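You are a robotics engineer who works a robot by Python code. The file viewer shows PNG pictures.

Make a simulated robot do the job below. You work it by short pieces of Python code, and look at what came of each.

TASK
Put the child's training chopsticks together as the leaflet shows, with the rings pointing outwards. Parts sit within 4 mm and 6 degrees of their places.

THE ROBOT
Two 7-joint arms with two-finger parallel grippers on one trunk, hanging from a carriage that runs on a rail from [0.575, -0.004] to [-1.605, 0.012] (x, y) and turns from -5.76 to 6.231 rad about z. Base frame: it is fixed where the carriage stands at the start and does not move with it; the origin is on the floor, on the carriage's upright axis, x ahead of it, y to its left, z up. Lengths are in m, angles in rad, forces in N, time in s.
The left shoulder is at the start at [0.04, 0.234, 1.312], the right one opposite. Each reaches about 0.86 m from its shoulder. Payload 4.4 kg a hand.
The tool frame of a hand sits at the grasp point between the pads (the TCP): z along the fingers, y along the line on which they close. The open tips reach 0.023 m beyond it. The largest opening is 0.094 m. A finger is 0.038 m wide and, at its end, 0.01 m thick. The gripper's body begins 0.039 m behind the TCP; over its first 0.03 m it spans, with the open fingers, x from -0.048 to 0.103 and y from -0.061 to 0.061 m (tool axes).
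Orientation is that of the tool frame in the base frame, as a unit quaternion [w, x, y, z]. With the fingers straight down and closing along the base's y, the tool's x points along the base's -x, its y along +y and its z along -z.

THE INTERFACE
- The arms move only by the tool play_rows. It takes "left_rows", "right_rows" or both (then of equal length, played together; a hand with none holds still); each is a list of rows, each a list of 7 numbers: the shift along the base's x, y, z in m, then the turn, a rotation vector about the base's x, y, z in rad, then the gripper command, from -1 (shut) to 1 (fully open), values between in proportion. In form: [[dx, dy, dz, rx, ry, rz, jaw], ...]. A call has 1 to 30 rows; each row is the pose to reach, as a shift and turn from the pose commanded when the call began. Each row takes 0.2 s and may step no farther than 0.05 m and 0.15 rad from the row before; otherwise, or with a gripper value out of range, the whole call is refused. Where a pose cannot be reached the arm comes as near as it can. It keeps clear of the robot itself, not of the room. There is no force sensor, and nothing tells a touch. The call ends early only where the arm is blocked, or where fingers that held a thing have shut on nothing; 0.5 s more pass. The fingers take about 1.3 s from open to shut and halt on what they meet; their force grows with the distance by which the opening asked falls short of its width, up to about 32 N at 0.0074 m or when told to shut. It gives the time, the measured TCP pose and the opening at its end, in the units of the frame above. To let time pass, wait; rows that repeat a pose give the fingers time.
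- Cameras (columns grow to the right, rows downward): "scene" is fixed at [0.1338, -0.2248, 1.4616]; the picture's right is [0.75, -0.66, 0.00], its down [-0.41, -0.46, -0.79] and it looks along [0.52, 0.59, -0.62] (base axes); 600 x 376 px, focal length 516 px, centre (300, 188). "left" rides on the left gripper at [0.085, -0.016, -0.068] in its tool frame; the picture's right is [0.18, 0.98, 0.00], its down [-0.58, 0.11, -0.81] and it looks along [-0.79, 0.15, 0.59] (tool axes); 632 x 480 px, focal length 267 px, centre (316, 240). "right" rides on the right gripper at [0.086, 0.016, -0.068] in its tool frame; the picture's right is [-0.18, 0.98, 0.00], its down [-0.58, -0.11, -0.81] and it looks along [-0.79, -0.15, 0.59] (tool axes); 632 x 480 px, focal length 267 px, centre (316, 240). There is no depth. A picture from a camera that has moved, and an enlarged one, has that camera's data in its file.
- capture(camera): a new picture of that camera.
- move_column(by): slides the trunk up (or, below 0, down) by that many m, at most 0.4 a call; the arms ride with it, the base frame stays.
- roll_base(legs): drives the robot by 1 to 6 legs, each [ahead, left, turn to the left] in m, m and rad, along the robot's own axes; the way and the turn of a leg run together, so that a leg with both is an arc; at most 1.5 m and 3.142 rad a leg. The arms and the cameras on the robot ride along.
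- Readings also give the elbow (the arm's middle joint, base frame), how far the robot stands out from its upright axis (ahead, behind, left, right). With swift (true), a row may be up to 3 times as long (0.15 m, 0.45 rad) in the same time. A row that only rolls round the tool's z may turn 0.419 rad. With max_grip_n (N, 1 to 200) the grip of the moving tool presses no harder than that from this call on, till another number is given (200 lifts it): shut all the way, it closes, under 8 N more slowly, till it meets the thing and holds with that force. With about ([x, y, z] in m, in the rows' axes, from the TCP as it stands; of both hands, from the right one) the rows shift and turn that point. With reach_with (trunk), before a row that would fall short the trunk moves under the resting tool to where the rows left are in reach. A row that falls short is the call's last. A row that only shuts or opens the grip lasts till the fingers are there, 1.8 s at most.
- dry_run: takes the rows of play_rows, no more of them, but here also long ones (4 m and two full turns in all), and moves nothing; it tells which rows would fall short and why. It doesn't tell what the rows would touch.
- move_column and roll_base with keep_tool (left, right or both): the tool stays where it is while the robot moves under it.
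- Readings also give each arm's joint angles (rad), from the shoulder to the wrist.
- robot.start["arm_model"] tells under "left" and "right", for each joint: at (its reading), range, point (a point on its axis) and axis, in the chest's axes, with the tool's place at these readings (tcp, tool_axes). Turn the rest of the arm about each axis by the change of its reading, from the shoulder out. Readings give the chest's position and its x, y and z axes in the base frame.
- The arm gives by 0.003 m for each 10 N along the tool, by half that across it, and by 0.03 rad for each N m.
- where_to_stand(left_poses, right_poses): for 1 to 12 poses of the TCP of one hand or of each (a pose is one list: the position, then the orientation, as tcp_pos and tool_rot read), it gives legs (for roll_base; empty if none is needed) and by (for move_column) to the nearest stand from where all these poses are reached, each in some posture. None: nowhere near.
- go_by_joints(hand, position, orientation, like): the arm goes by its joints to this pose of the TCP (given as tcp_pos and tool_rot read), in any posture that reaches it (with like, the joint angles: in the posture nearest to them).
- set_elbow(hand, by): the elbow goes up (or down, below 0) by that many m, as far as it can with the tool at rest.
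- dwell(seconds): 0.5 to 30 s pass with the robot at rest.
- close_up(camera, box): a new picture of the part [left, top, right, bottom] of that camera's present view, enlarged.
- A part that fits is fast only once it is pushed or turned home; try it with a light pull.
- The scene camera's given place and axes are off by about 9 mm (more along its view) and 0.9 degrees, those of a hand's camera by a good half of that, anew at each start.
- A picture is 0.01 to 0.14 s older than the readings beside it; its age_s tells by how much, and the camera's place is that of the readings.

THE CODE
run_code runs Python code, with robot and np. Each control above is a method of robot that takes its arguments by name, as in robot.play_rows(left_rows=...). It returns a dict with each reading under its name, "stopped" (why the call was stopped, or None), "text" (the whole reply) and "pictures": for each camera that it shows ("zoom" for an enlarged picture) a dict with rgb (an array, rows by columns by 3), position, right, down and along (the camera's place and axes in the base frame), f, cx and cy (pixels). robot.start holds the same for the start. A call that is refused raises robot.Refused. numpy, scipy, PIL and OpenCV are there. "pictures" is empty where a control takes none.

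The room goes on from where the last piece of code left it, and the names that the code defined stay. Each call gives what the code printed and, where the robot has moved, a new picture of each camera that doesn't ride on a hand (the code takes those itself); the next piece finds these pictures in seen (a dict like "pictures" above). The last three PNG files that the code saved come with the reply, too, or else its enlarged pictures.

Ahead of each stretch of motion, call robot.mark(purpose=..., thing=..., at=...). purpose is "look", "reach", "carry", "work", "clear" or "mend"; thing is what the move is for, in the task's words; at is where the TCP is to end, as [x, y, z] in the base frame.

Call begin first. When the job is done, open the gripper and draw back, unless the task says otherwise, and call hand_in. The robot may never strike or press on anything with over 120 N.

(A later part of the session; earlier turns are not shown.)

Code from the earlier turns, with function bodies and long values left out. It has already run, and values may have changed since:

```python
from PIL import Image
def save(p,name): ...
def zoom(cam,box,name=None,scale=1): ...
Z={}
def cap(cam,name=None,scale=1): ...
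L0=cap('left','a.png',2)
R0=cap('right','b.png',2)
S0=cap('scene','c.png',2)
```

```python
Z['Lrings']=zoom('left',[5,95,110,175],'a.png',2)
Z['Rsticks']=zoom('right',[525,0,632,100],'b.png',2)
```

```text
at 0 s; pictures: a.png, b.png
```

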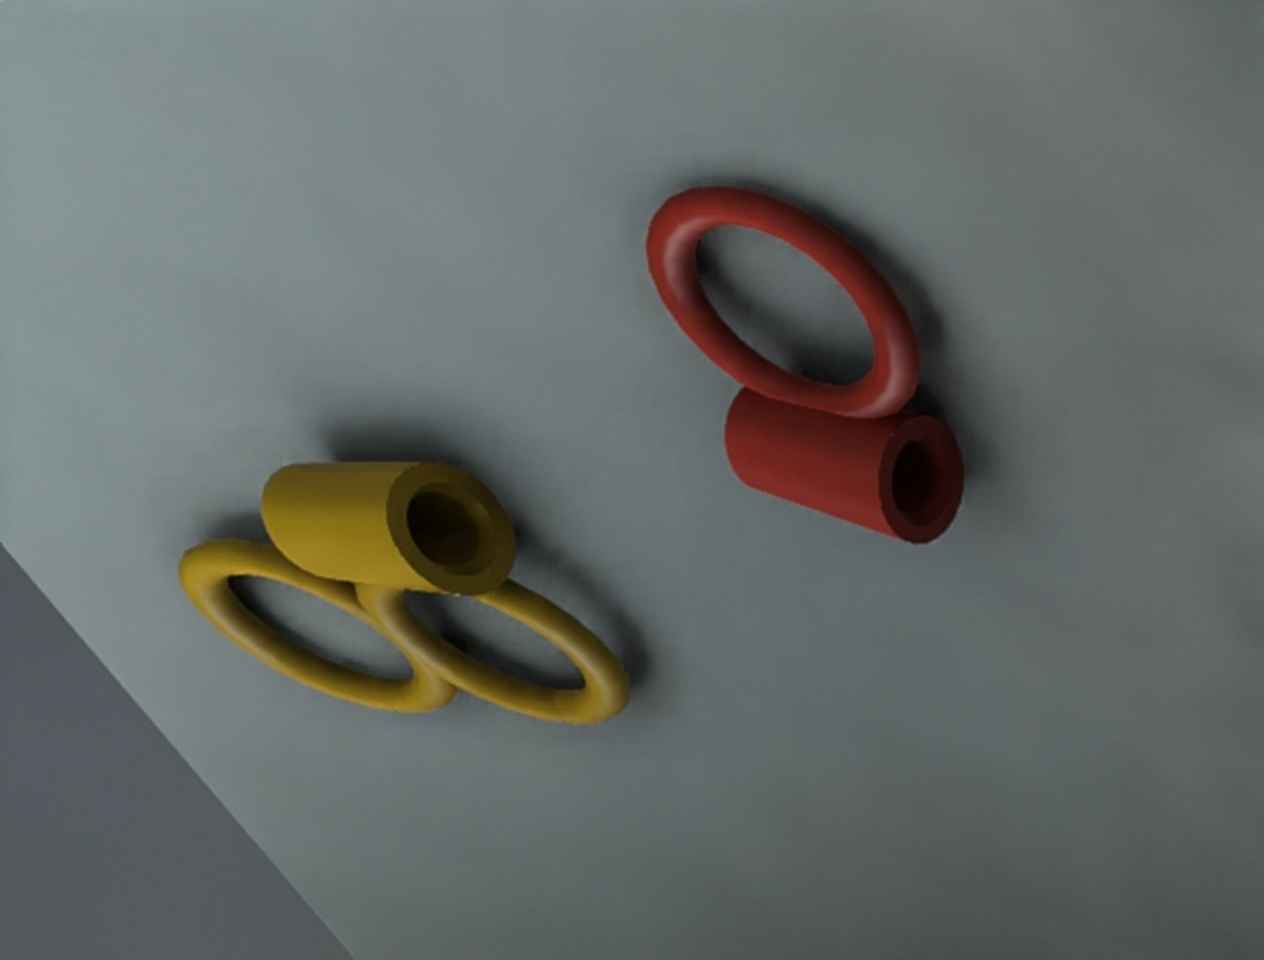

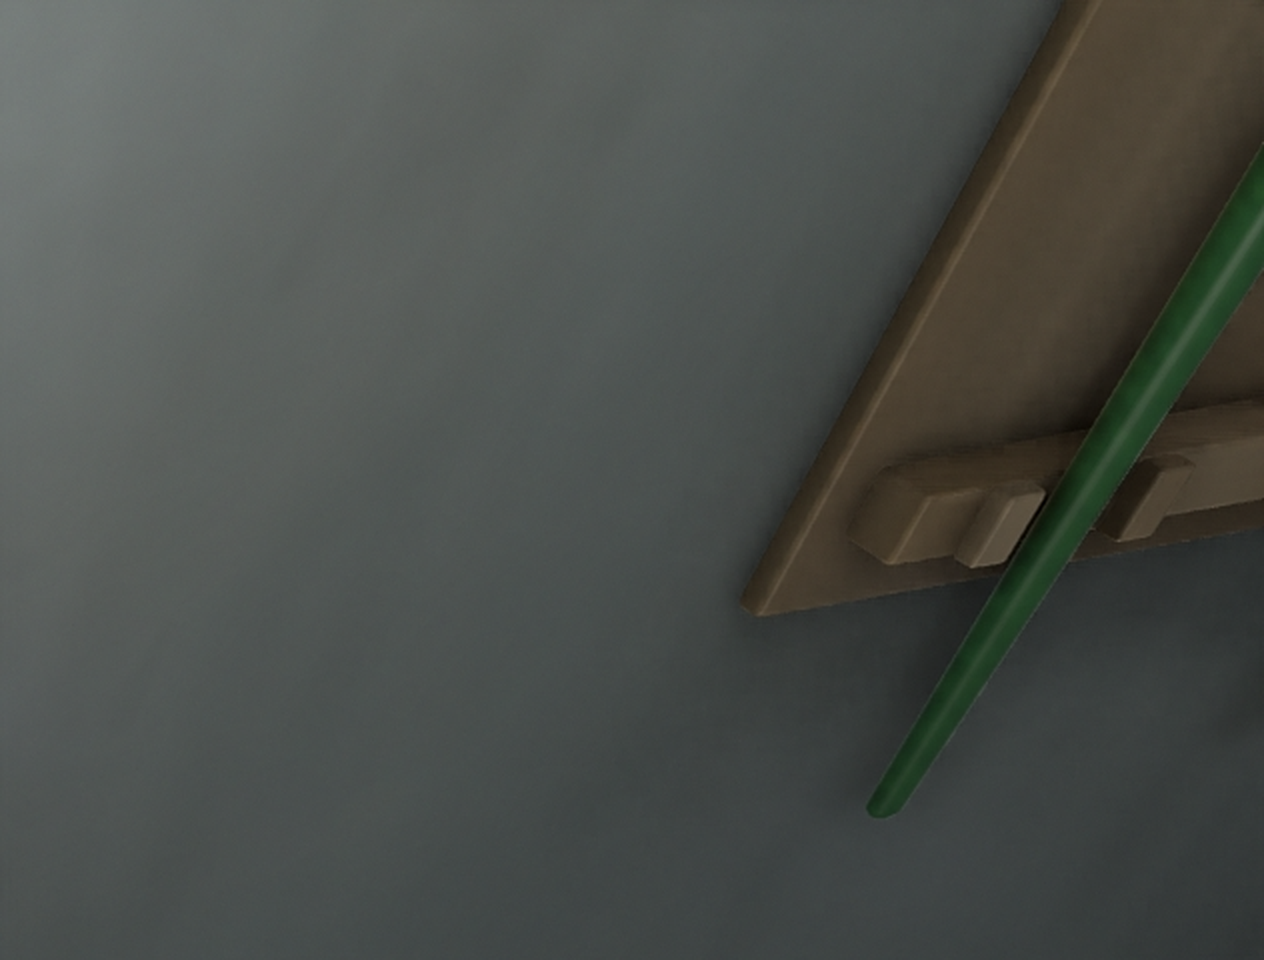

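```python
np.set_printoptions(precision=4,suppress=True,linewidth=160)
from scipy.spatial.transform import Rotation as Rot
from scipy.optimize import least_squares
def ray(p,u,v,s=2):
    d=np.array(p['along'])+np.array(p['right'])*(u/s-p['cx'])/p['f']+np.array(p['down'])*(v/s-p['cy'])/p['f']
    return np.array(p['position']),d/np.linalg.norm(d)
def tri(rays):
    A=np.zeros((3,3));b=np.zeros(3)
    for o,d in rays:
        M=np.eye(3)-np.outer(d,d);A+=M;b+=M@o
    x=np.linalg.solve(A,b)
    return x,[float(np.linalg.norm(np.cross(x-o,d))) for o,d in rays]
def onz(r,z):
    o,d=r;return o+d*(z-o[2])/d[2]
def proj(p,X,s=2):
    v=np.array(X)-p['position'];z=v@p['along']
    return np.stack([(v@p['right'])/z*p['f']+p['cx'],(v@p['down'])/z*p['f']+p['cy']],-1)*s
obs={
'eyeL':[('deer',530,371),('Ldeer',552,387)],
'eyeR':[('deer',720,280),('Ldeer',621,629)],
'nose':[('deer',687,396),('Ldeer',441,470)],
'muz':[('deer',697,412),('Ldeer',418,459)],
'cornL':[('deer',565,568),('Ldeer',208,174)],
'cornR':[('deer',932,385),('Ldeer',375,652)],
'gpeg':[('sticks',293,628),('Lsticks',400,89)],
'bpeg':[('sticks',134,485),('Lsticks',707,146)],
'gsh':[('sticks',365,587),('Lsticks',420,186)],
'bsh':[('sticks',202,449),('Lsticks',714,239)],
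'gstep':[('sticks',583,468),('Lsticks',471,440)],
'bstep':[('sticks',422,336),('Lsticks',732,482)],
'btip':[('sticks',900,93),('Lsticks',762,896)],
'gtip':[('sticks',1062,206),('Rsticks',882,808)],
'redring':[('rings',214,370),('Lrings',785,304),('Rrings',926,232)],
'yring1':[('rings',857,412),('Rrings',403,772)],
'yring2':[('rings',1008,507),('Rrings',249,822)],
'rsmall':[('rings',355,331),('Rrings',828,405)],
'ysmall':[('rings',826,508),('Rrings',353,675)],
'board':[('sticks',1044,364),('Rsticks',758,614)],
'board2':[('sticks',452,709),('Lsticks',326,134)],
}
for k,o in obs.items():
    x,e=tri([ray(Z[c],u,v) for c,u,v in o]);print(k,x,np.round(np.array(e)*1000,1))
```

```text
eyeL [0.4733 0.2597 0.8113] [2.9 2.9]
eyeR [0.4955 0.2567 0.8111] [2.8 2.8]
nose [0.4826 0.2462 0.812 ] [2.8 2.8]
muz [0.4822 0.2442 0.8116] [2.9 2.9]
cornL [0.4599 0.2369 0.812 ] [2.6 2.6]
cornR [0.5021 0.2312 0.8117] [2.7 2.7]
gpeg [0.4905 0.3502 0.8136] [3.3 3.3]
bpeg [0.4913 0.3998 0.8125] [3.5 3.5]
gsh [0.5065 0.3504 0.8133] [3. 3.]
bsh [0.5069 0.4    0.8122] [2.8 2.8]
gstep [0.556  0.3506 0.8117] [2.6 2.6]
bstep [0.557  0.4    0.8104] [2.7 2.7]
btip [0.6763 0.3999 0.8063] [1.7 1.7]
gtip [0.6061 0.2807 0.8968] [5. 5.]
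redring [0.5721 0.1782 0.8028] [8.9 1.4 9. ]
yring1 [0.6228 0.116  0.8092] [8.6 8.6]
yring2 [0.6291 0.0957 0.8032] [8.4 8.4]
rsmall [0.5779 0.1598 0.8244] [8.2 8.2]
ysmall [0.6069 0.1074 0.8112] [8.4 8.4]
board [0.5988 0.2785 0.868 ] [6.1 6.1]
board2 [0.5088 0.3298 0.7973] [3. 3.]
at 0 s; pictures: none, as the robot has not moved
```

```python
Z['S0']=S0;Z['L0']=L0;Z['R0']=R0
env={'leafBL':[('S0',343,490),('L0',535,12)],
'leafTL':[('S0',220,205),('L0',1031,449)],
'leafBR':[('S0',679,318),('L0',522,490),('R0',1175,331)],
'leaf2TR':[('S0',178,184),('L0',1106,387)],
'tablecorner':[('S0',975,492),('L0',155,450),('R0',735,388)]}
for k,o in env.items():
    x,e=tri([ray(Z[c],u,v) for c,u,v in o]);print(k,x,np.round(np.array(e)*1000,1))
for k,(u,v,z) in {'tray1':(527,615,.815),'tray2':(605,690,.815),'tray3':(425,685,.815),'edge':(665,750,.793),'knob':(133,668,.98),'handle':(325,680,.92)}.items():
    print(k,onz(ray(S0,u,v),z))
def toolR(yaw,tilt=0,roll=0):
    # yaw: direction of tool x (horizontal); tilt>0: fingers point toward +tool x dir (camera up); roll about the horizontal x dir
    s=np.array([np.cos(yaw),np.sin(yaw),0]);z=np.array([0,0,-1.]);y=np.cross(z,s)
    R=np.stack([s,y,z],1)@Rot.from_rotvec([roll,0,0]).as_matrix()@Rot.from_rotvec([0,tilt,0]).as_matrix()
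    return R
def q_of(R):
    q=Rot.from_matrix(R).as_quat();return [float(q[3]),float(q[0]),float(q[1]),float(q[2])]
def R_of(q): return Rot.from_quat([q[1],q[2],q[3],q[0]]).as_matrix()
d=np.radians
def P(p,R): return [float(a) for a in p]+q_of(R)
print(toolR(d(262),d(50)))
lp=[P([0.483,0.248,0.823],toolR(d(262),d(50))),P([0.48,0.26,0.88],toolR(d(300),d(50)))]
rp=[P([0.55,0.40,0.83],toolR(0,d(-20))),P([0.55,0.35,0.83],toolR(0,d(-20))),P([0.58,0.18,0.817],toolR(d(270))),P([0.62,0.11,0.817],toolR(d(285))),P([0.51,0.21,0.88],toolR(d(300),d(-20)))]
print(robot.where_to_stand(left_poses=lp,right_poses=rp)['text'])
zoom('scene',[325,70,505,245],'a.png',2)
zoom('scene',[25,0,185,135],'b.png',2)
```

```text
leafBL [0.4058 0.4395 0.7989] [3.4 3.4]
leafTL [0.4451 0.66   1.0032] [12.7 12.7]
leafBR [0.8268 0.441  0.8005] [12.6  1.7 11.9]
leaf2TR [0.3986 0.6293 1.0386] [0.1 0.1]
tablecorner [0.8368 0.0602 0.7918] [7.9 1.1 8.7]
tray1 [0.4386 0.2051 0.815 ]
tray2 [0.4385 0.1131 0.815 ]
tray3 [0.3423 0.2042 0.815 ]
edge [0.4475 0.0584 0.793 ]
knob [0.1738 0.2118 0.98  ]
handle [0.2642 0.1787 0.92  ]
[[-0.0895 -0.9903 -0.1066]
 [-0.6365  0.1392 -0.7586]
 [ 0.766   0.     -0.6428]]
legs: [[0.3074, -0.0023, 0.0], [0.0, 0.0, 1.047]]
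by: -0.1
at 0 s; pictures: scene, a.png, b.png
```

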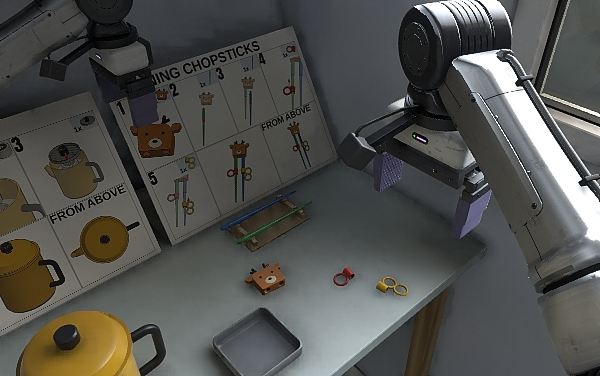

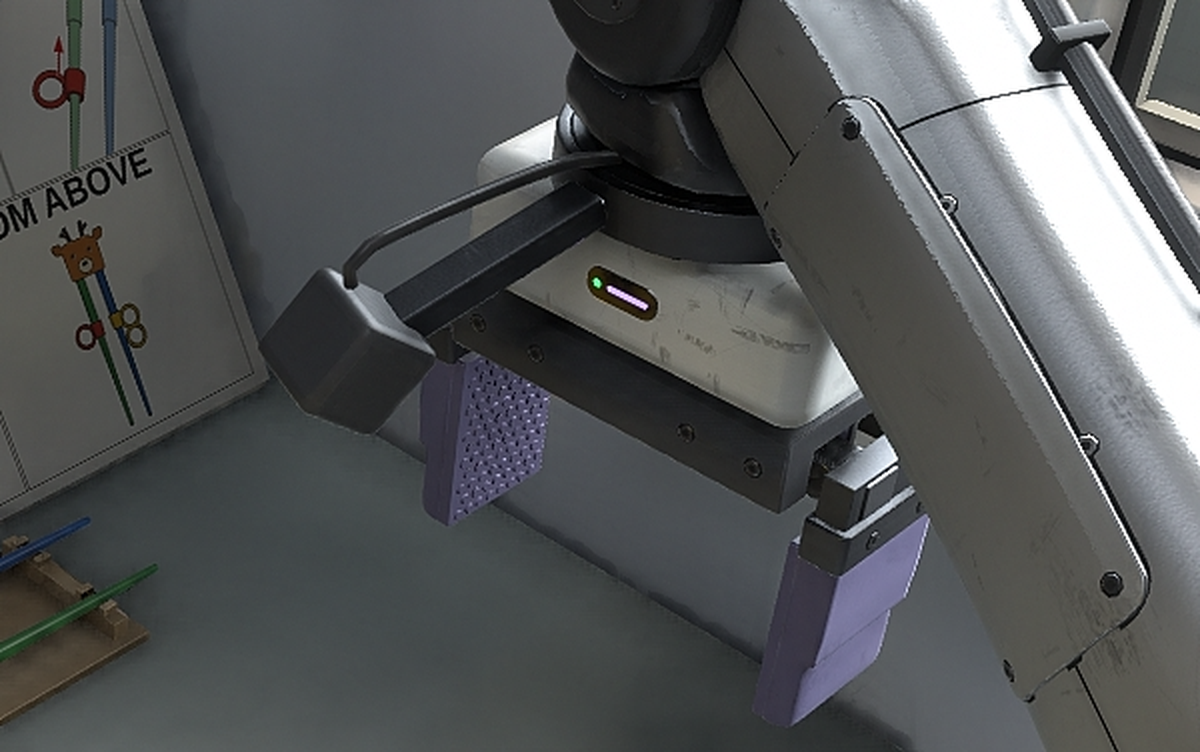

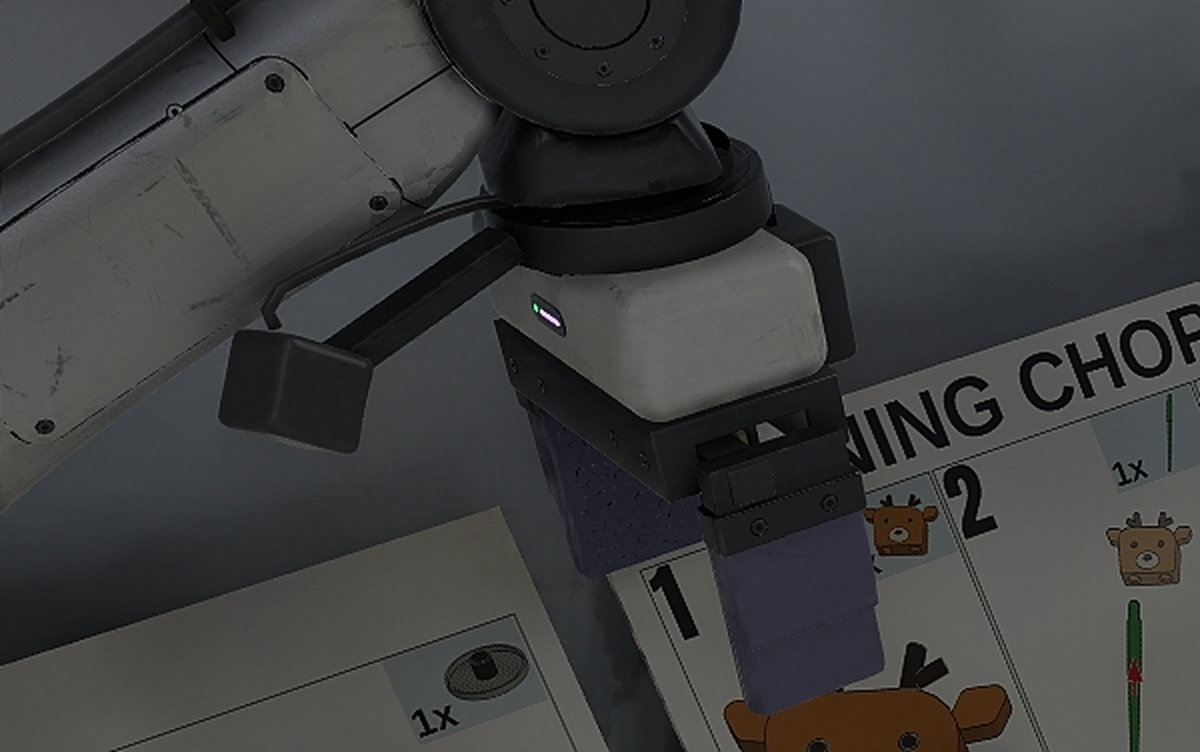

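```python
r=robot.capture(camera='left');print(r['text']);print({k:v for k,v in r.items() if k not in('pictures','text')})
Z['Lf1']=zoom('left',[60,125,270,345],'a.png',2)
Z['Lf2']=zoom('left',[370,160,560,400],'b.png',2)
try:
    print(robot.dry_run(right_rows=[[-0.3,0,-0.2,0,0,0,1],[-0.5,0,-0.35,0,0,0,1]]+[[-0.5,0,-0.35+0.03*i,0,0,0,1] for i in range(1,12)])['text'])
except Exception as e: print(e)
```

```text
taken
{'stopped': None, 'taken': ''}
right hand would fall short: row 9, 10, 11, 12, 13 (row 9: the arm would meet the robot's body; short by 0.028 m and 0.0 rad; the last pose is in reach with the trunk moved by 0.15 m; with reach_with the robot looks for a place from which the rows are in reach)
at 0 s; pictures: scene, a.png, b.png
```

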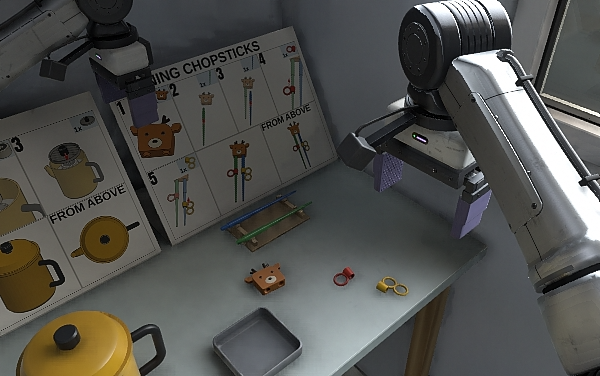

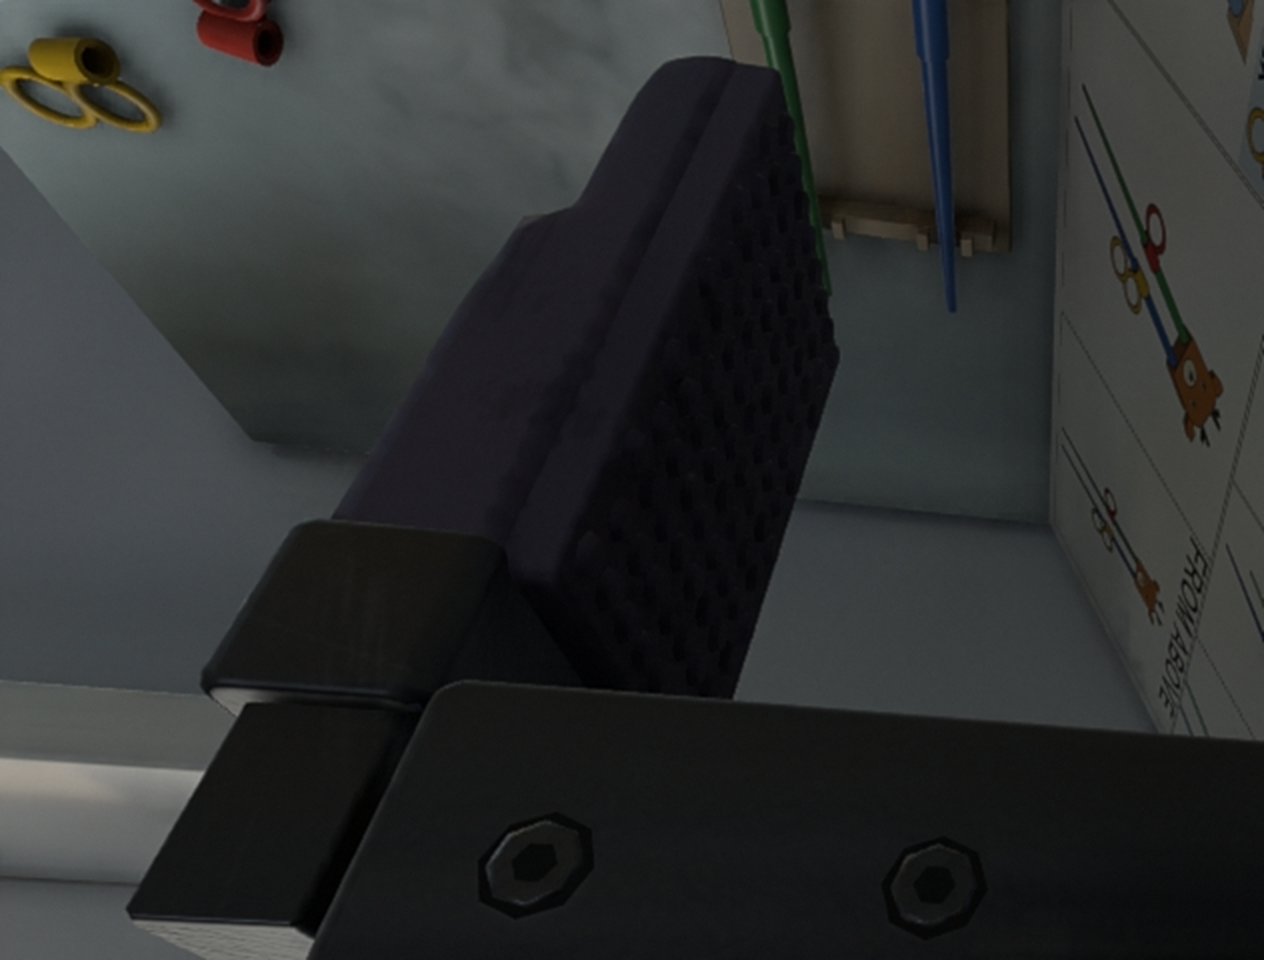

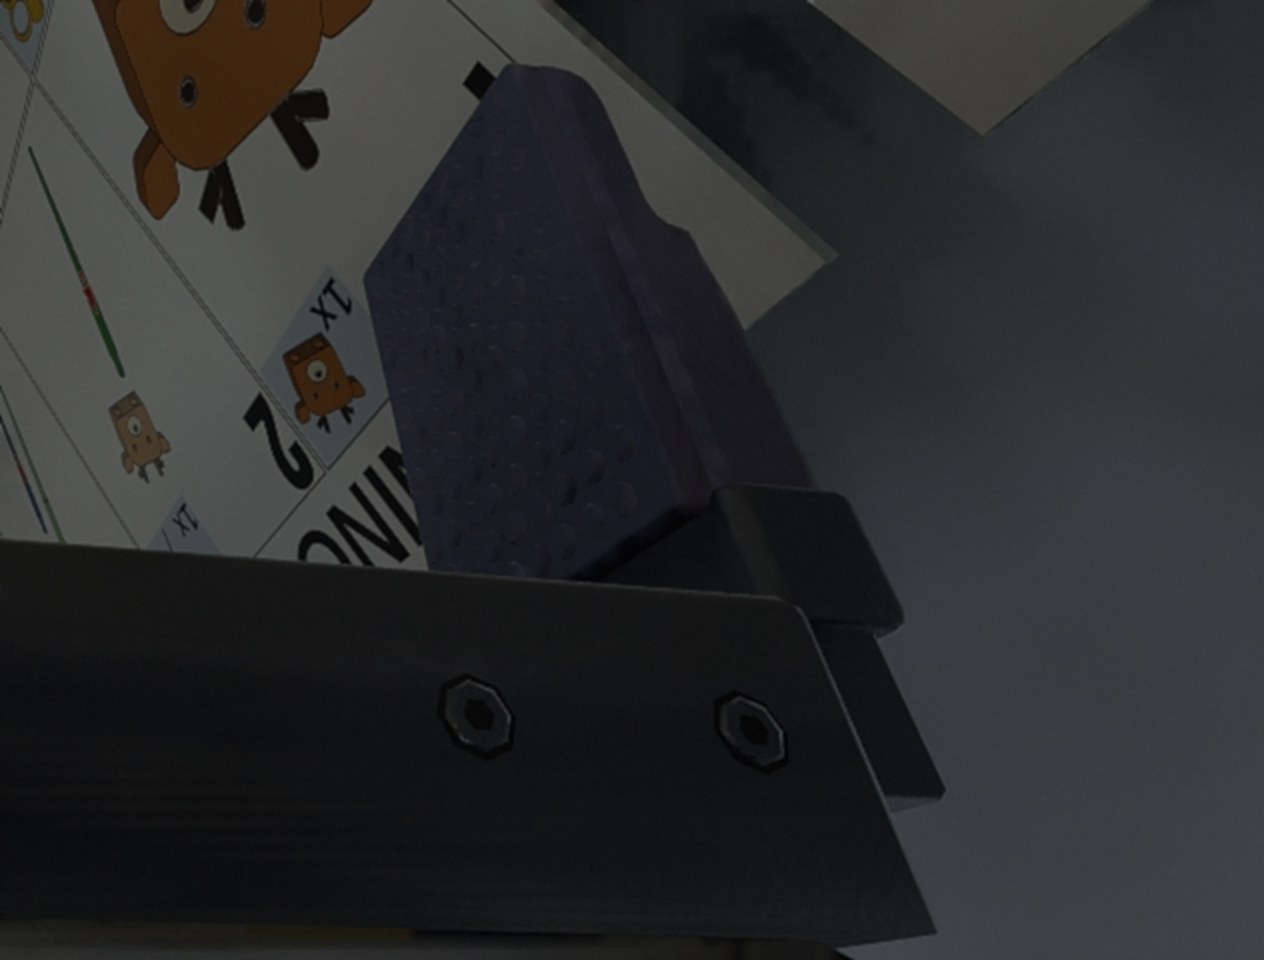

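```python
Z['Rf1']=zoom('right',[70,160,260,400],'a.png',2)
Z['Rf2']=zoom('right',[370,120,600,345],'b.png',2)
```

```text
at 0 s; pictures: a.png, b.png
```

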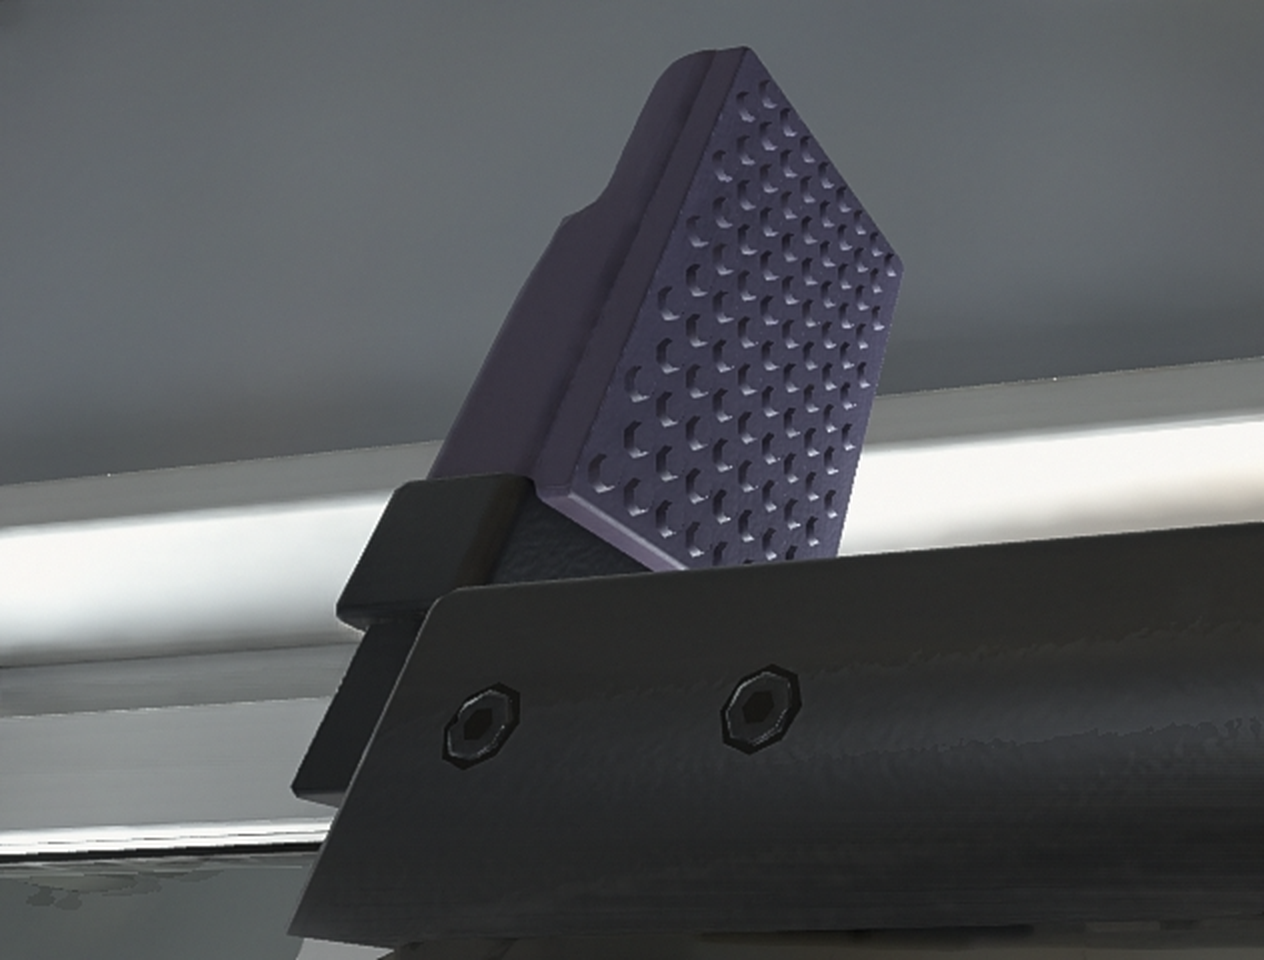

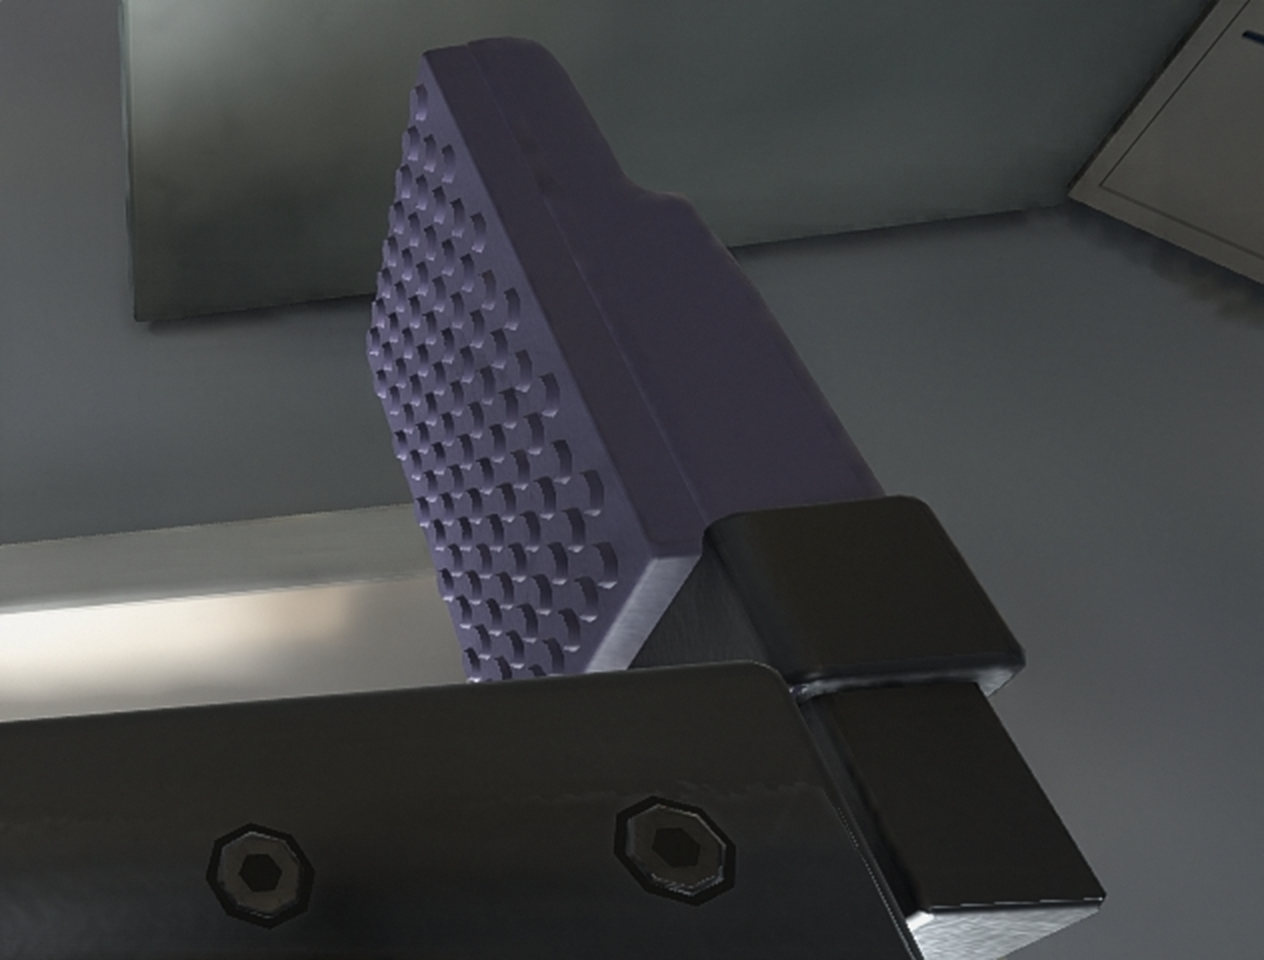

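```python
Z['SgR']=zoom('scene',[325,70,505,245]);Z['SgL']=zoom('scene',[25,0,185,135])
st=robot.start
STATES={0:{'left':(np.array([0.4019,0.4904,1.0837]),R_of([0,-0.0002,1,-0.0003])),'right':(np.array([0.5176,0.0149,1.1181]),R_of([0,-0.0004,1,0]))}}
CAMOF={}
for k in Z:
    c='left' if k[0]=='L' else 'right' if k[0]=='R' else 'scene'
    Z[k]['cam']=c;Z[k]['st']=0
def camR(p): return Rot.from_matrix(np.stack([p['right'],p['down'],p['along']],1)).as_matrix()
NOM={'scene':(np.array(S0['position']),camR(S0))}
for c,p,t in(('left',L0,[0.085,-0.016,-0.068]),('right',R0,[0.0857,0.016,-0.068])):
    tp,tR=STATES[0][c];NOM[c]=(np.array(t),tR.T@camR(p))
gobs=[('Lf1','left',{'s2-':(535,863),'s1-':(934,885),'tipN-':(778,69),'tipF-':(839,357),'padB-':(553,585),'slide-':(129,915)}),
('Lf2','left',{'s1+':(478,714),'s2+':(753,730),'tipN+':(510,64),'tipF+':(363,274),'padB+':(682,510),'slide+':(946,794),'barB+':(937,932)}),
('Rf1','right',{'s2-':(479,724),'s1-':(759,707),'tipN-':(749,46),'tipF-':(904,264),'padB-':(570,490),'slide-':(292,792),'barB-':(288,936)}),
('Rf2','right',{'s1+':(260,873),'s2+':(676,848),'tipN+':(423,52),'tipF+':(366,348),'padB+':(652,557),'slide+':(1106,899)}),
('L0','left',{'barB-':(150,758)}),('R0','right',{'barB+':(1137,757)}),
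('SgR','right',{'s2+':(478,322),'s1+':(535,353),'s1-':(686,433),'s2-':(753,468),'tipN+':(449,526),'tipF+':(543,467),'padB+':(466,362),'barB-':(787,428)}),
('SgL','left',{'s2+':(514,366),'s1+':(542,386),'s1-':(614,438),'s2-':(645,461),'barB-':(652,432),'barB+':(495,319)})]
G0=np.array([0.028,0.025,0.042,-0.048, 0.019,0.0475,0.023,-0.022, 0.028,0.05,-0.058, 0.015,0.068,-0.05])
GS=np.array([.01,.01,.01,.01, .0005,.0005,.0004,.01, .01,.01,.01,.01,.01,.01])
def gpt(n,g):
    s=1 if n[-1]=='+' else -1;n=n[:-1]
    return np.array({'s1':(g[0],s*g[1],g[3]),'s2':(g[0],s*g[2],g[3]),'tipN':(g[4],s*g[5],g[6]),'tipF':(-g[4],s*g[5],g[6]),'padB':(g[4],s*g[5],g[7]),'barB':(g[8],s*g[9],g[10]),'slide':(g[11],s*g[12],g[13])}[n])
wobs=dict(obs);wobs['leafBL']=env['leafBL'];wobs['tablecorner']=[('S0',975,492),('Lf1',253,440),('Rf2',135,320)];wobs['leafBR']=[('SgR',270,378),('Lf1',1052,524),('Rf2',1068,195)]
CAMS=['scene','left','right']
def rv(v): return Rot.from_rotvec(v).as_matrix()
def BA(verbose=True):
    global CAL,G,WP,SP
    names=list(wobs);sk=[(s,h) for s in STATES for h in('left','right')]
    X0=[tri([ray(Z[c],u,v) for c,u,v in wobs[k]])[0] for k in names]
    x0=np.concatenate([np.zeros(18),G0,np.zeros(6*len(sk)),np.ravel(X0)])
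    def un(x):
        cal={c:(NOM[c][0]+x[6*i:6*i+3],NOM[c][1]@rv(x[6*i+3:6*i+6])) for i,c in enumerate(CAMS)}
        g=x[18:32];o=32
        sp={}
        for s,h in sk:
            sp[s,h]=(STATES[s][h][0]+x[o:o+3],rv(x[o+3:o+6])@STATES[s][h][1]);o+=6
        return cal,g,sp,dict(zip(names,x[o:].reshape(-1,3)))
    def res(x,lab=None):
        cal,g,sp,wp=un(x);r=[]
        def pr(k,X,u,v,n):
            p=Z[k];t,R=cal[p['cam']]
            if p['cam']!='scene':
                a,B=sp[p['st'],p['cam']];t,R=a+B@t,B@R
            w=R.T@(X-t);e=np.array([(w[0]/w[2]*p['f']+p['cx'])*2-u,(w[1]/w[2]*p['f']+p['cy'])*2-v])
            if lab is not None: lab.append((k,n,e))
            r.append(e/2)
        for k,h,o in gobs:
            a,B=sp[Z[k]['st'],h]
            for n,(u,v) in o.items(): pr(k,a+B@gpt(n,g),u,v,n)
        for n in names:
            for k,u,v in wobs[n]: pr(k,wp[n],u,v,n)
        r.append(x[:18]/np.array([.007]*3+[.011]*3+([.0035]*3+[.006]*3)*2))
        r.append((g-G0)/GS);r.append(x[32:32+6*len(sk)]/np.tile([.0004]*3+[.001]*3,len(sk)))
        return np.concatenate(r)
    s=least_squares(res,x0,loss='soft_l1',f_scale=2,x_scale=0.001)
    CAL,G,SP,WP=un(s.x);lab=[];res(s.x,lab)
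    cov=np.linalg.inv(s.jac.T@s.jac);sd=np.sqrt(np.diag(cov))
    if verbose:
        print('cost',s.cost,len(lab));print(s.x[:18].reshape(3,6));print(sd[:18].reshape(3,6));print(G)
        print([(k,n,np.round(e,1).tolist()) for k,n,e in lab if np.linalg.norm(e)>4])
        for i,n in enumerate(names): print(n,WP[n],sd[32+6*len(sk)+3*i:][:3])
BA()
```

```text
cost 45.73622805464434 93
[[-0.0037 -0.0001 -0.0066  0.0082 -0.0081  0.0067]
 [-0.0009  0.0017  0.002  -0.004  -0.012   0.0042]
 [-0.0049 -0.0004  0.0025 -0.0057 -0.0015  0.0027]]
[[0.0017 0.0009 0.0015 0.0023 0.002  0.0018]
 [0.0005 0.0002 0.0007 0.0028 0.0015 0.0009]
 [0.0005 0.0002 0.0007 0.0028 0.0016 0.001 ]]
[ 0.0265  0.0215  0.0392 -0.0481  0.0184  0.0477  0.0229 -0.0288  0.0258  0.0467 -0.0585  0.0186  0.0595 -0.0493]
[('Lf1', 'padB-', [1.0, -5.4]), ('Lf2', 'padB+', [-3.1, -3.3]), ('Rf1', 'padB-', [-2.4, 6.4]), ('SgR', 'tipF+', [-3.9, 2.8]), ('SgR', 'barB-', [4.4, 13.0])]
eyeL [0.4667 0.2643 0.8173] [0.001  0.0005 0.0011]
eyeR [0.4883 0.2612 0.8173] [0.001  0.0005 0.0011]
nose [0.4758 0.2508 0.8179] [0.001  0.0005 0.0011]
muz [0.4754 0.2488 0.8175] [0.001  0.0005 0.0011]
cornL [0.4537 0.2418 0.8174] [0.001  0.0005 0.0011]
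cornR [0.4948 0.2359 0.8177] [0.001  0.0005 0.0012]
gpeg [0.4832 0.3532 0.8217] [0.001  0.0005 0.0012]
bpeg [0.4836 0.4017 0.822 ] [0.001  0.0005 0.0013]
gsh [0.4987 0.3533 0.8216] [0.001  0.0005 0.0012]
bsh [0.4987 0.4017 0.822 ] [0.001  0.0006 0.0013]
gstep [0.5467 0.3529 0.8208] [0.0011 0.0006 0.0013]
bstep [0.5471 0.4011 0.821 ] [0.0011 0.0006 0.0013]
btip [0.6623 0.3995 0.8183] [0.0014 0.0007 0.0016]
gtip [0.6616 0.3519 0.8189] [0.0027 0.003  0.0036]
redring [0.57   0.1794 0.805 ] [0.0011 0.0005 0.0013]
yring1 [0.6234 0.12   0.8066] [0.0014 0.0007 0.0018]
yring2 [0.6276 0.0987 0.8038] [0.0014 0.0007 0.0018]
rsmall [0.5865 0.1707 0.8073] [0.0013 0.0008 0.0018]
ysmall [0.6082 0.1118 0.8073] [0.0013 0.0007 0.0017]
board [0.6403 0.3337 0.8035] [0.0022 0.0024 0.0031]
board2 [0.501  0.333  0.8056] [0.001  0.0005 0.0013]
leafBL [0.4013 0.4413 0.8079] [0.0013 0.001  0.0028]
tablecorner [0.827  0.0617 0.8001] [0.0022 0.001  0.0023]
leafBR [0.8206 0.4383 0.8067] [0.0022 0.0012 0.0022]
at 0 s; pictures: 032_zoom.png, 033_zoom.png
```

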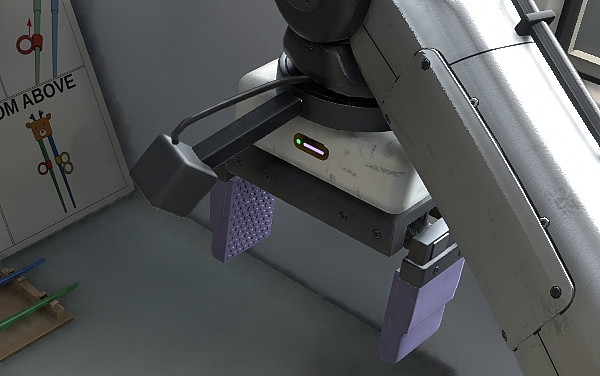

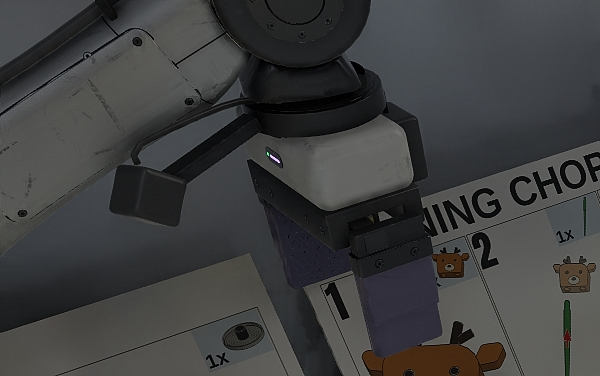

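```python
del gobs[6][2]['barB-']
BA(False)
def C(k):
    p=Z[k] if isinstance(k,str) else k
    t,R=CAL[p['cam']]
    if p['cam']!='scene':
        a,B=SP.get((p['st'],p['cam']),STATES[p['st']][p['cam']]);t,R=a+B@t,B@R
    return dict(position=t,right=R[:,0],down=R[:,1],along=R[:,2],f=p['f'],cx=p['cx'],cy=p['cy'],rgb=p['rgb'])
def onplane(r,p0,n):
    o,dd=r;return o+dd*((p0-o)@n)/(dd@n)
ex=WP['eyeR']-WP['eyeL']+WP['cornR']-WP['cornL'];ex[2]=0;ex/=np.linalg.norm(ex);es=np.array([ex[1],-ex[0],0]);print(np.degrees(np.arctan2(es[1],es[0])))
zt=0.8172
f1=onz(ray(C('deer'),620,548),zt);f2=onz(ray(C('deer'),900,408),zt)
o=WP['muz'].copy();o+=es*(((f1+f2)/2-o)@es);o[2]=0
loc=lambda X:np.round(np.array([(X-o)@ex,(X-o)@es,X[2]])*1000,1)
print(o,loc(f1),loc(f2))
for n,(u,v) in {'holeL':(643,587),'holeR':(864,474),'bot':(750,591)}.items(): print(n,loc(onplane(ray(C('deer'),u,v),o,es)))
for n,(u,v) in {'sideL':(400,220),'sideR':(550,713),'top':(752,530)}.items(): print(n,loc(onz(ray(C('Ldeer'),u,v),zt)))
for n,a,b in [('earLtip',(260,402),(690,142)),('earRtip',(828,134),(876,870)),('earLfront',(325,447),(607,160)),('earLback',(350,362),(735,287))]:
    x,e=tri([ray(C('deer'),*a),ray(C('Ldeer'),*b)]);print(n,loc(x),e)
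for n,(u,v) in {'earbase top':(392,428),'earbase bot':(393,462)}.items(): print(n,loc(onplane(ray(C('deer'),u,v),o-0.0215*ex,ex)))
print('leafTL',onplane(ray(C('S0'),220,205),WP['leafBL'],np.array([1,0,0])),tri([ray(C('S0'),178,184),ray(C('L0'),1106,387)]))
print('cam box',[ (n,STATES[0]['right'][1].T@(onplane(ray(C('SgR'),u,v),np.array([0,0.031,0]),np.array([0,1,0]))-STATES[0]['right'][0])) for n,(u,v) in {'a':(283,378),'b':(355,415),'c':(350,297)}.items()])
AM=st['arm_model']
def fk(h,q):
    m=AM[h];R=np.eye(3);t=np.zeros(3);pts=[];ax=[]
    for i in range(7):
        p=np.array(m['point'][i]);a=np.array(m['axis'][i]);a=a/np.linalg.norm(a)
        pts.append(R@p+t);ax.append(R@a)
        Ri=rv(a*(q[i]-m['at'][i]));t=t+R@(p-Ri@p);R=R@Ri
    return R@np.array(m['tcp'])+t,R@np.array(m['tool_axes']).T,np.array(pts),np.array(ax)
def ik(h,p,R,stand,q0=None,n=150):
    x0,psi,zc=stand;B=rv([0,0,psi]);c=np.array([x0,0,zc])
    p=B.T@(np.array(p)-c);R=B.T@R
    rg=np.array(AM[h]['range']);q=np.array(AM[h]['at'] if q0 is None else q0,float)
    for it in range(n):
        t,Rr,pts,ax=fk(h,q)
        e=np.r_[p-t,0.3*Rot.from_matrix(R@Rr.T).as_rotvec()]
        if np.linalg.norm(e)<1e-4:break
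        J=np.r_[np.cross(ax,t-pts).T,0.3*ax.T]
        w=np.clip(np.minimum(q-rg[:,0],rg[:,1]-q)/0.3,0.05,1)
        dq=(w[:,None]*J.T)@np.linalg.solve((J*w)@J.T+1e-4*np.eye(6),e)
        q=np.clip(q+dq*min(1,0.1/np.abs(dq).max()),rg[:,0],rg[:,1])
    return q,np.linalg.norm(e),pts@B.T+c
poses=[('left','deer',[0.477,0.252,0.83],toolR(d(262),d(50))),('left','hold',[0.48,0.26,0.88],toolR(d(290),d(50))),('left','hold2',[0.46,0.27,0.90],toolR(d(315),d(50))),
('right','red',[0.58,0.17,0.823],toolR(d(265))),('right','yel',[0.62,0.11,0.823],toolR(d(285))),('right','ins',[0.51,0.21,0.88],toolR(d(300),d(-20))),('right','green',[0.54,0.353,0.84],toolR(0,d(-20))),('right','blue',[0.54,0.40,0.84],toolR(0,d(-20)))]
for stand in [(0.31,1.05,1.21),(0.4,1.05,1.31),(0.42,1.2,1.33),(0.45,1.35,1.36)]:
    print(stand);qq={}
    for h,n,p,R in poses:
        q,e,pts=ik(h,p,R,stand,qq.get(h));qq[h]=q;print(' ',n,np.round(q,2),round(e,4),'sh',np.round(pts[1],2),'el',np.round(pts[3],2),'wr',np.round(pts[5],2))
```

```text
-98.18121432773005
[0.4737 0.2387 0.    ] [-14.8   0.2 817.2] [ 17.3  -0.2 817.2]
holeL [-12.5   0.  810. ]
holeR [ 12.8   0.  810.6]
bot [ -0.7  -0.  801.9]
sideL [-21.3 -14.9 817.2]
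sideR [ 22.7 -14.6 817.2]
top [ -2.8 -38.8 817.2]
earLtip [-33.7 -39.5 812.9] [0.0004563171819452284, 0.0004563171819453204]
earRtip [ 33.2 -40.2 812.2] [0.00010868239231615823, 0.00010868239231631064]
earLfront [-30.2 -31.6 812.1] [0.00021173733150367302, 0.00021173733150361266]
earLback [-22.7 -40.1 812.2] [0.00017097660181015145, 0.00017097660181013697]
earbase top [-21.5 -34.7 806.5]
earbase bot [-21.5 -35.3 801. ]
leafTL [0.4011 0.5706 1.0445] (array([0.3789, 0.5897, 1.0654]), [0.0009848147500911126, 0.0009848147500911438])
cam box [('a', array([ 0.1175,  0.0162, -0.0856])), ('b', array([ 0.0949,  0.0162, -0.0658])), ('c', array([ 0.099 ,  0.0162, -0.0969]))]
(0.31, 1.05, 1.21)
  deer [ 0.39  0.14 -0.82  1.7   1.31 -1.99  1.59] 0.0 sh [0.13 0.15 1.21] el [0.18 0.31 0.87] wr [0.49 0.37 0.93]
  hold [ 0.21  0.08 -0.55  1.95  1.17 -1.95  1.94] 0.0 sh [0.13 0.15 1.21] el [0.17 0.25 0.85] wr [0.44 0.38 0.98]
  hold2 [ 0.04  0.03 -0.38  2.18  0.97 -1.87  2.15] 0.0 sh [0.13 0.15 1.21] el [0.15 0.19 0.84] wr [0.37 0.36 1.  ]
  red [ 0.33  0.67 -1.01  2.32  0.65 -1.84  0.8 ] 0.0 sh [ 0.53 -0.08  1.21] el [ 0.77 -0.09  0.92] wr [0.58 0.17 0.99]
  yel [ 0.29  0.92 -1.03  2.42  0.69 -1.67  0.46] 0.0 sh [ 0.53 -0.08  1.21] el [ 0.82 -0.15  0.98] wr [0.62 0.11 0.99]
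  ins [ 0.44  0.58 -1.11  2.44  0.59 -1.67  0.35] 0.0 sh [ 0.53 -0.08  1.21] el [ 0.77 -0.04  0.92] wr [0.54 0.16 1.03]
  green [ 0.81  0.43 -1.22  1.78  1.18 -1.47 -0.91] 0.0 sh [ 0.53 -0.08  1.21] el [0.78 0.08 0.98] wr [0.6  0.35 0.99]
  blue [ 0.86  0.34 -1.21  1.61  1.2  -1.46 -0.98] 0.0 sh [ 0.53 -0.08  1.21] el [0.76 0.12 0.98] wr [0.6  0.4  0.99]
(0.4, 1.05, 1.31)
  deer [ 0.13  0.24 -0.68  1.67  1.09 -1.99  1.27] 0.0 sh [0.22 0.15 1.31] el [0.19 0.25 0.95] wr [0.49 0.37 0.93]
  hold [-0.06  0.15 -0.37  1.92  1.03 -1.94  1.58] 0.0 sh [0.22 0.15 1.31] el [0.18 0.18 0.94] wr [0.44 0.38 0.98]
  hold2 [-0.24  0.06 -0.14  2.12  0.93 -1.84  1.73] 0.0 sh [0.22 0.15 1.31] el [0.17 0.11 0.94] wr [0.37 0.36 1.  ]
  red [ 0.26  0.49 -1.24  2.07  0.4  -1.68  0.87] 0.0 sh [ 0.62 -0.08  1.31] el [ 0.8  -0.07  0.98] wr [0.58 0.17 0.99]
  yel [ 0.28  0.7  -1.35  2.19  0.42 -1.56  0.6 ] 0.0 sh [ 0.62 -0.08  1.31] el [ 0.86 -0.11  1.02] wr [0.62 0.11 0.99]
  ins [ 0.39  0.43 -1.41  2.19  0.31 -1.49  0.46] 0.0 sh [ 0.62 -0.08  1.31] el [ 0.8  -0.02  0.98] wr [0.54 0.16 1.03]
  green [ 0.82  0.26 -1.53  1.58  1.1  -1.18 -0.81] 0.0 sh [ 0.62 -0.08  1.31] el [0.82 0.12 1.06] wr [0.6  0.35 0.99]
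  blue [ 0.86  0.17 -1.5   1.39  1.16 -1.17 -0.91] 0.0 sh [ 0.62 -0.08  1.31] el [0.79 0.15 1.07] wr [0.6  0.4  0.99]
(0.42, 1.2, 1.33)
  deer [ 0.2   0.2  -0.79  1.55  1.06 -1.99  1.16] 0.0 sh [0.22 0.12 1.33] el [0.2  0.23 0.97] wr [0.49 0.37 0.93]
  hold [ 0.01  0.15 -0.48  1.81  1.02 -1.95  1.49] 0.0 sh [0.22 0.12 1.33] el [0.19 0.17 0.96] wr [0.44 0.38 0.98]
  hold2 [-0.18  0.07 -0.24  2.01  0.93 -1.85  1.66] 0.0 sh [0.22 0.12 1.33] el [0.18 0.09 0.96] wr [0.37 0.36 1.  ]
  red [ 0.19  0.53 -1.23  2.07  0.34 -1.62  1.  ] 0.0 sh [ 0.65 -0.05  1.33] el [ 0.83 -0.04  1.  ] wr [0.58 0.17 0.99]
  yel [ 0.19  0.73 -1.35  2.18  0.33 -1.5   0.74] 0.0 sh [ 0.65 -0.05  1.33] el [ 0.89 -0.07  1.04] wr [0.62 0.11 0.99]
  ins [ 0.33  0.46 -1.41  2.18  0.21 -1.46  0.59] 0.0 sh [ 0.65 -0.05  1.33] el [0.83 0.01 1.  ] wr [0.54 0.16 1.03]
  green [ 0.8   0.36 -1.57  1.63  1.05 -1.08 -0.67] 0.0 sh [ 0.65 -0.05  1.33] el [0.84 0.16 1.08] wr [0.6  0.35 0.99]
  blue [ 0.84  0.28 -1.54  1.46  1.13 -1.08 -0.78] 0.0 sh [ 0.65 -0.05  1.33] el [0.82 0.18 1.09] wr [0.6  0.4  0.99]
(0.45, 1.35, 1.36)
  deer [ 0.24  0.15 -0.87  1.4   0.99 -1.98  1.01] 0.0 sh [0.23 0.09 1.36] el [0.22 0.2  1.  ] wr [0.49 0.37 0.93]
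  hold [ 0.06  0.13 -0.56  1.68  0.99 -1.95  1.35] 0.0 sh [0.23 0.09 1.36] el [0.21 0.14 0.99] wr [0.44 0.38 0.98]
  hold2 [-0.13  0.09 -0.31  1.87  0.93 -1.85  1.54] 0.0 sh [0.23 0.09 1.36] el [0.2  0.08 0.99] wr [0.37 0.36 1.  ]
  red [ 0.12  0.53 -1.24  2.01  0.27 -1.54  1.13] 0.0 sh [ 0.69 -0.01  1.36] el [0.86 0.   1.02] wr [0.58 0.17 0.99]
  yel [ 0.11  0.71 -1.38  2.12  0.24 -1.44  0.91] 0.0 sh [ 0.69 -0.01  1.36] el [ 0.91 -0.02  1.06] wr [0.62 0.11 0.99]
  ins [ 0.27  0.47 -1.43  2.12  0.1  -1.42  0.74] 0.0 sh [ 0.69 -0.01  1.36] el [0.85 0.05 1.03] wr [0.54 0.16 1.03]
  green [ 0.79  0.42 -1.64  1.63  0.98 -0.96 -0.51] 0.0 sh [ 0.69 -0.01  1.36] el [0.86 0.21 1.11] wr [0.6  0.35 0.99]
  blue [ 0.84  0.35 -1.62  1.48  1.09 -0.95 -0.63] 0.0 sh [ 0.69 -0.01  1.36] el [0.84 0.23 1.12] wr [0.6  0.4  0.99]
at 0 s; pictures: none, as the robot has not moved
```

```python
print('skirt',[onz(ray(C('R0'),u,v),0) for u,v in[(85,211),(380,149),(700,84)]])
print('sill scene at x=0.85', [onplane(ray(C('S0'),u,v),np.array([0.85,0,0]),np.array([1,0,0])) for u,v in[(1100,215),(1190,262),(1150,290)]])
print('sill right', [onplane(ray(C('R0'),u,v),np.array([0.85,0,0]),np.array([1,0,0])) for u,v in[(650,497),(650,527),(650,570)]])
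print('corner',[onplane(ray(C('S0'),u,v),np.array([0.86,0,0]),np.array([1,0,0])) for u,v in[(562,10),(563,50)]])
a=np.array(S0['rgb'],float);Image.fromarray(np.clip(255*(a/255)**0.55,0,255).astype('uint8')).resize((1200,752)).save('a.png')
a=np.array(L0['rgb'],float);Image.fromarray(np.clip(255*(a/255)**0.55,0,255).astype('uint8')).resize((1264,960)).save('b.png')
```

```text
skirt [array([ 0.8093, -1.2777,  0.    ]), array([ 0.8167, -0.5617,  0.    ]), array([0.8269, 0.0881, 0.    ])]
sill scene at x=0.85 [array([0.85  , 0.0407, 1.0826]), array([ 0.85  , -0.0284,  1.0734]), array([ 0.85  , -0.01  ,  1.0414])]
sill right [array([ 0.85  , -0.0301,  0.9013]), array([ 0.85  , -0.0308,  0.9341]), array([ 0.85  , -0.0318,  0.977 ])]
corner [array([0.86  , 0.6716, 1.0805]), array([0.86  , 0.6721, 1.0354])]
at 0 s; pictures: a.png, b.png
```

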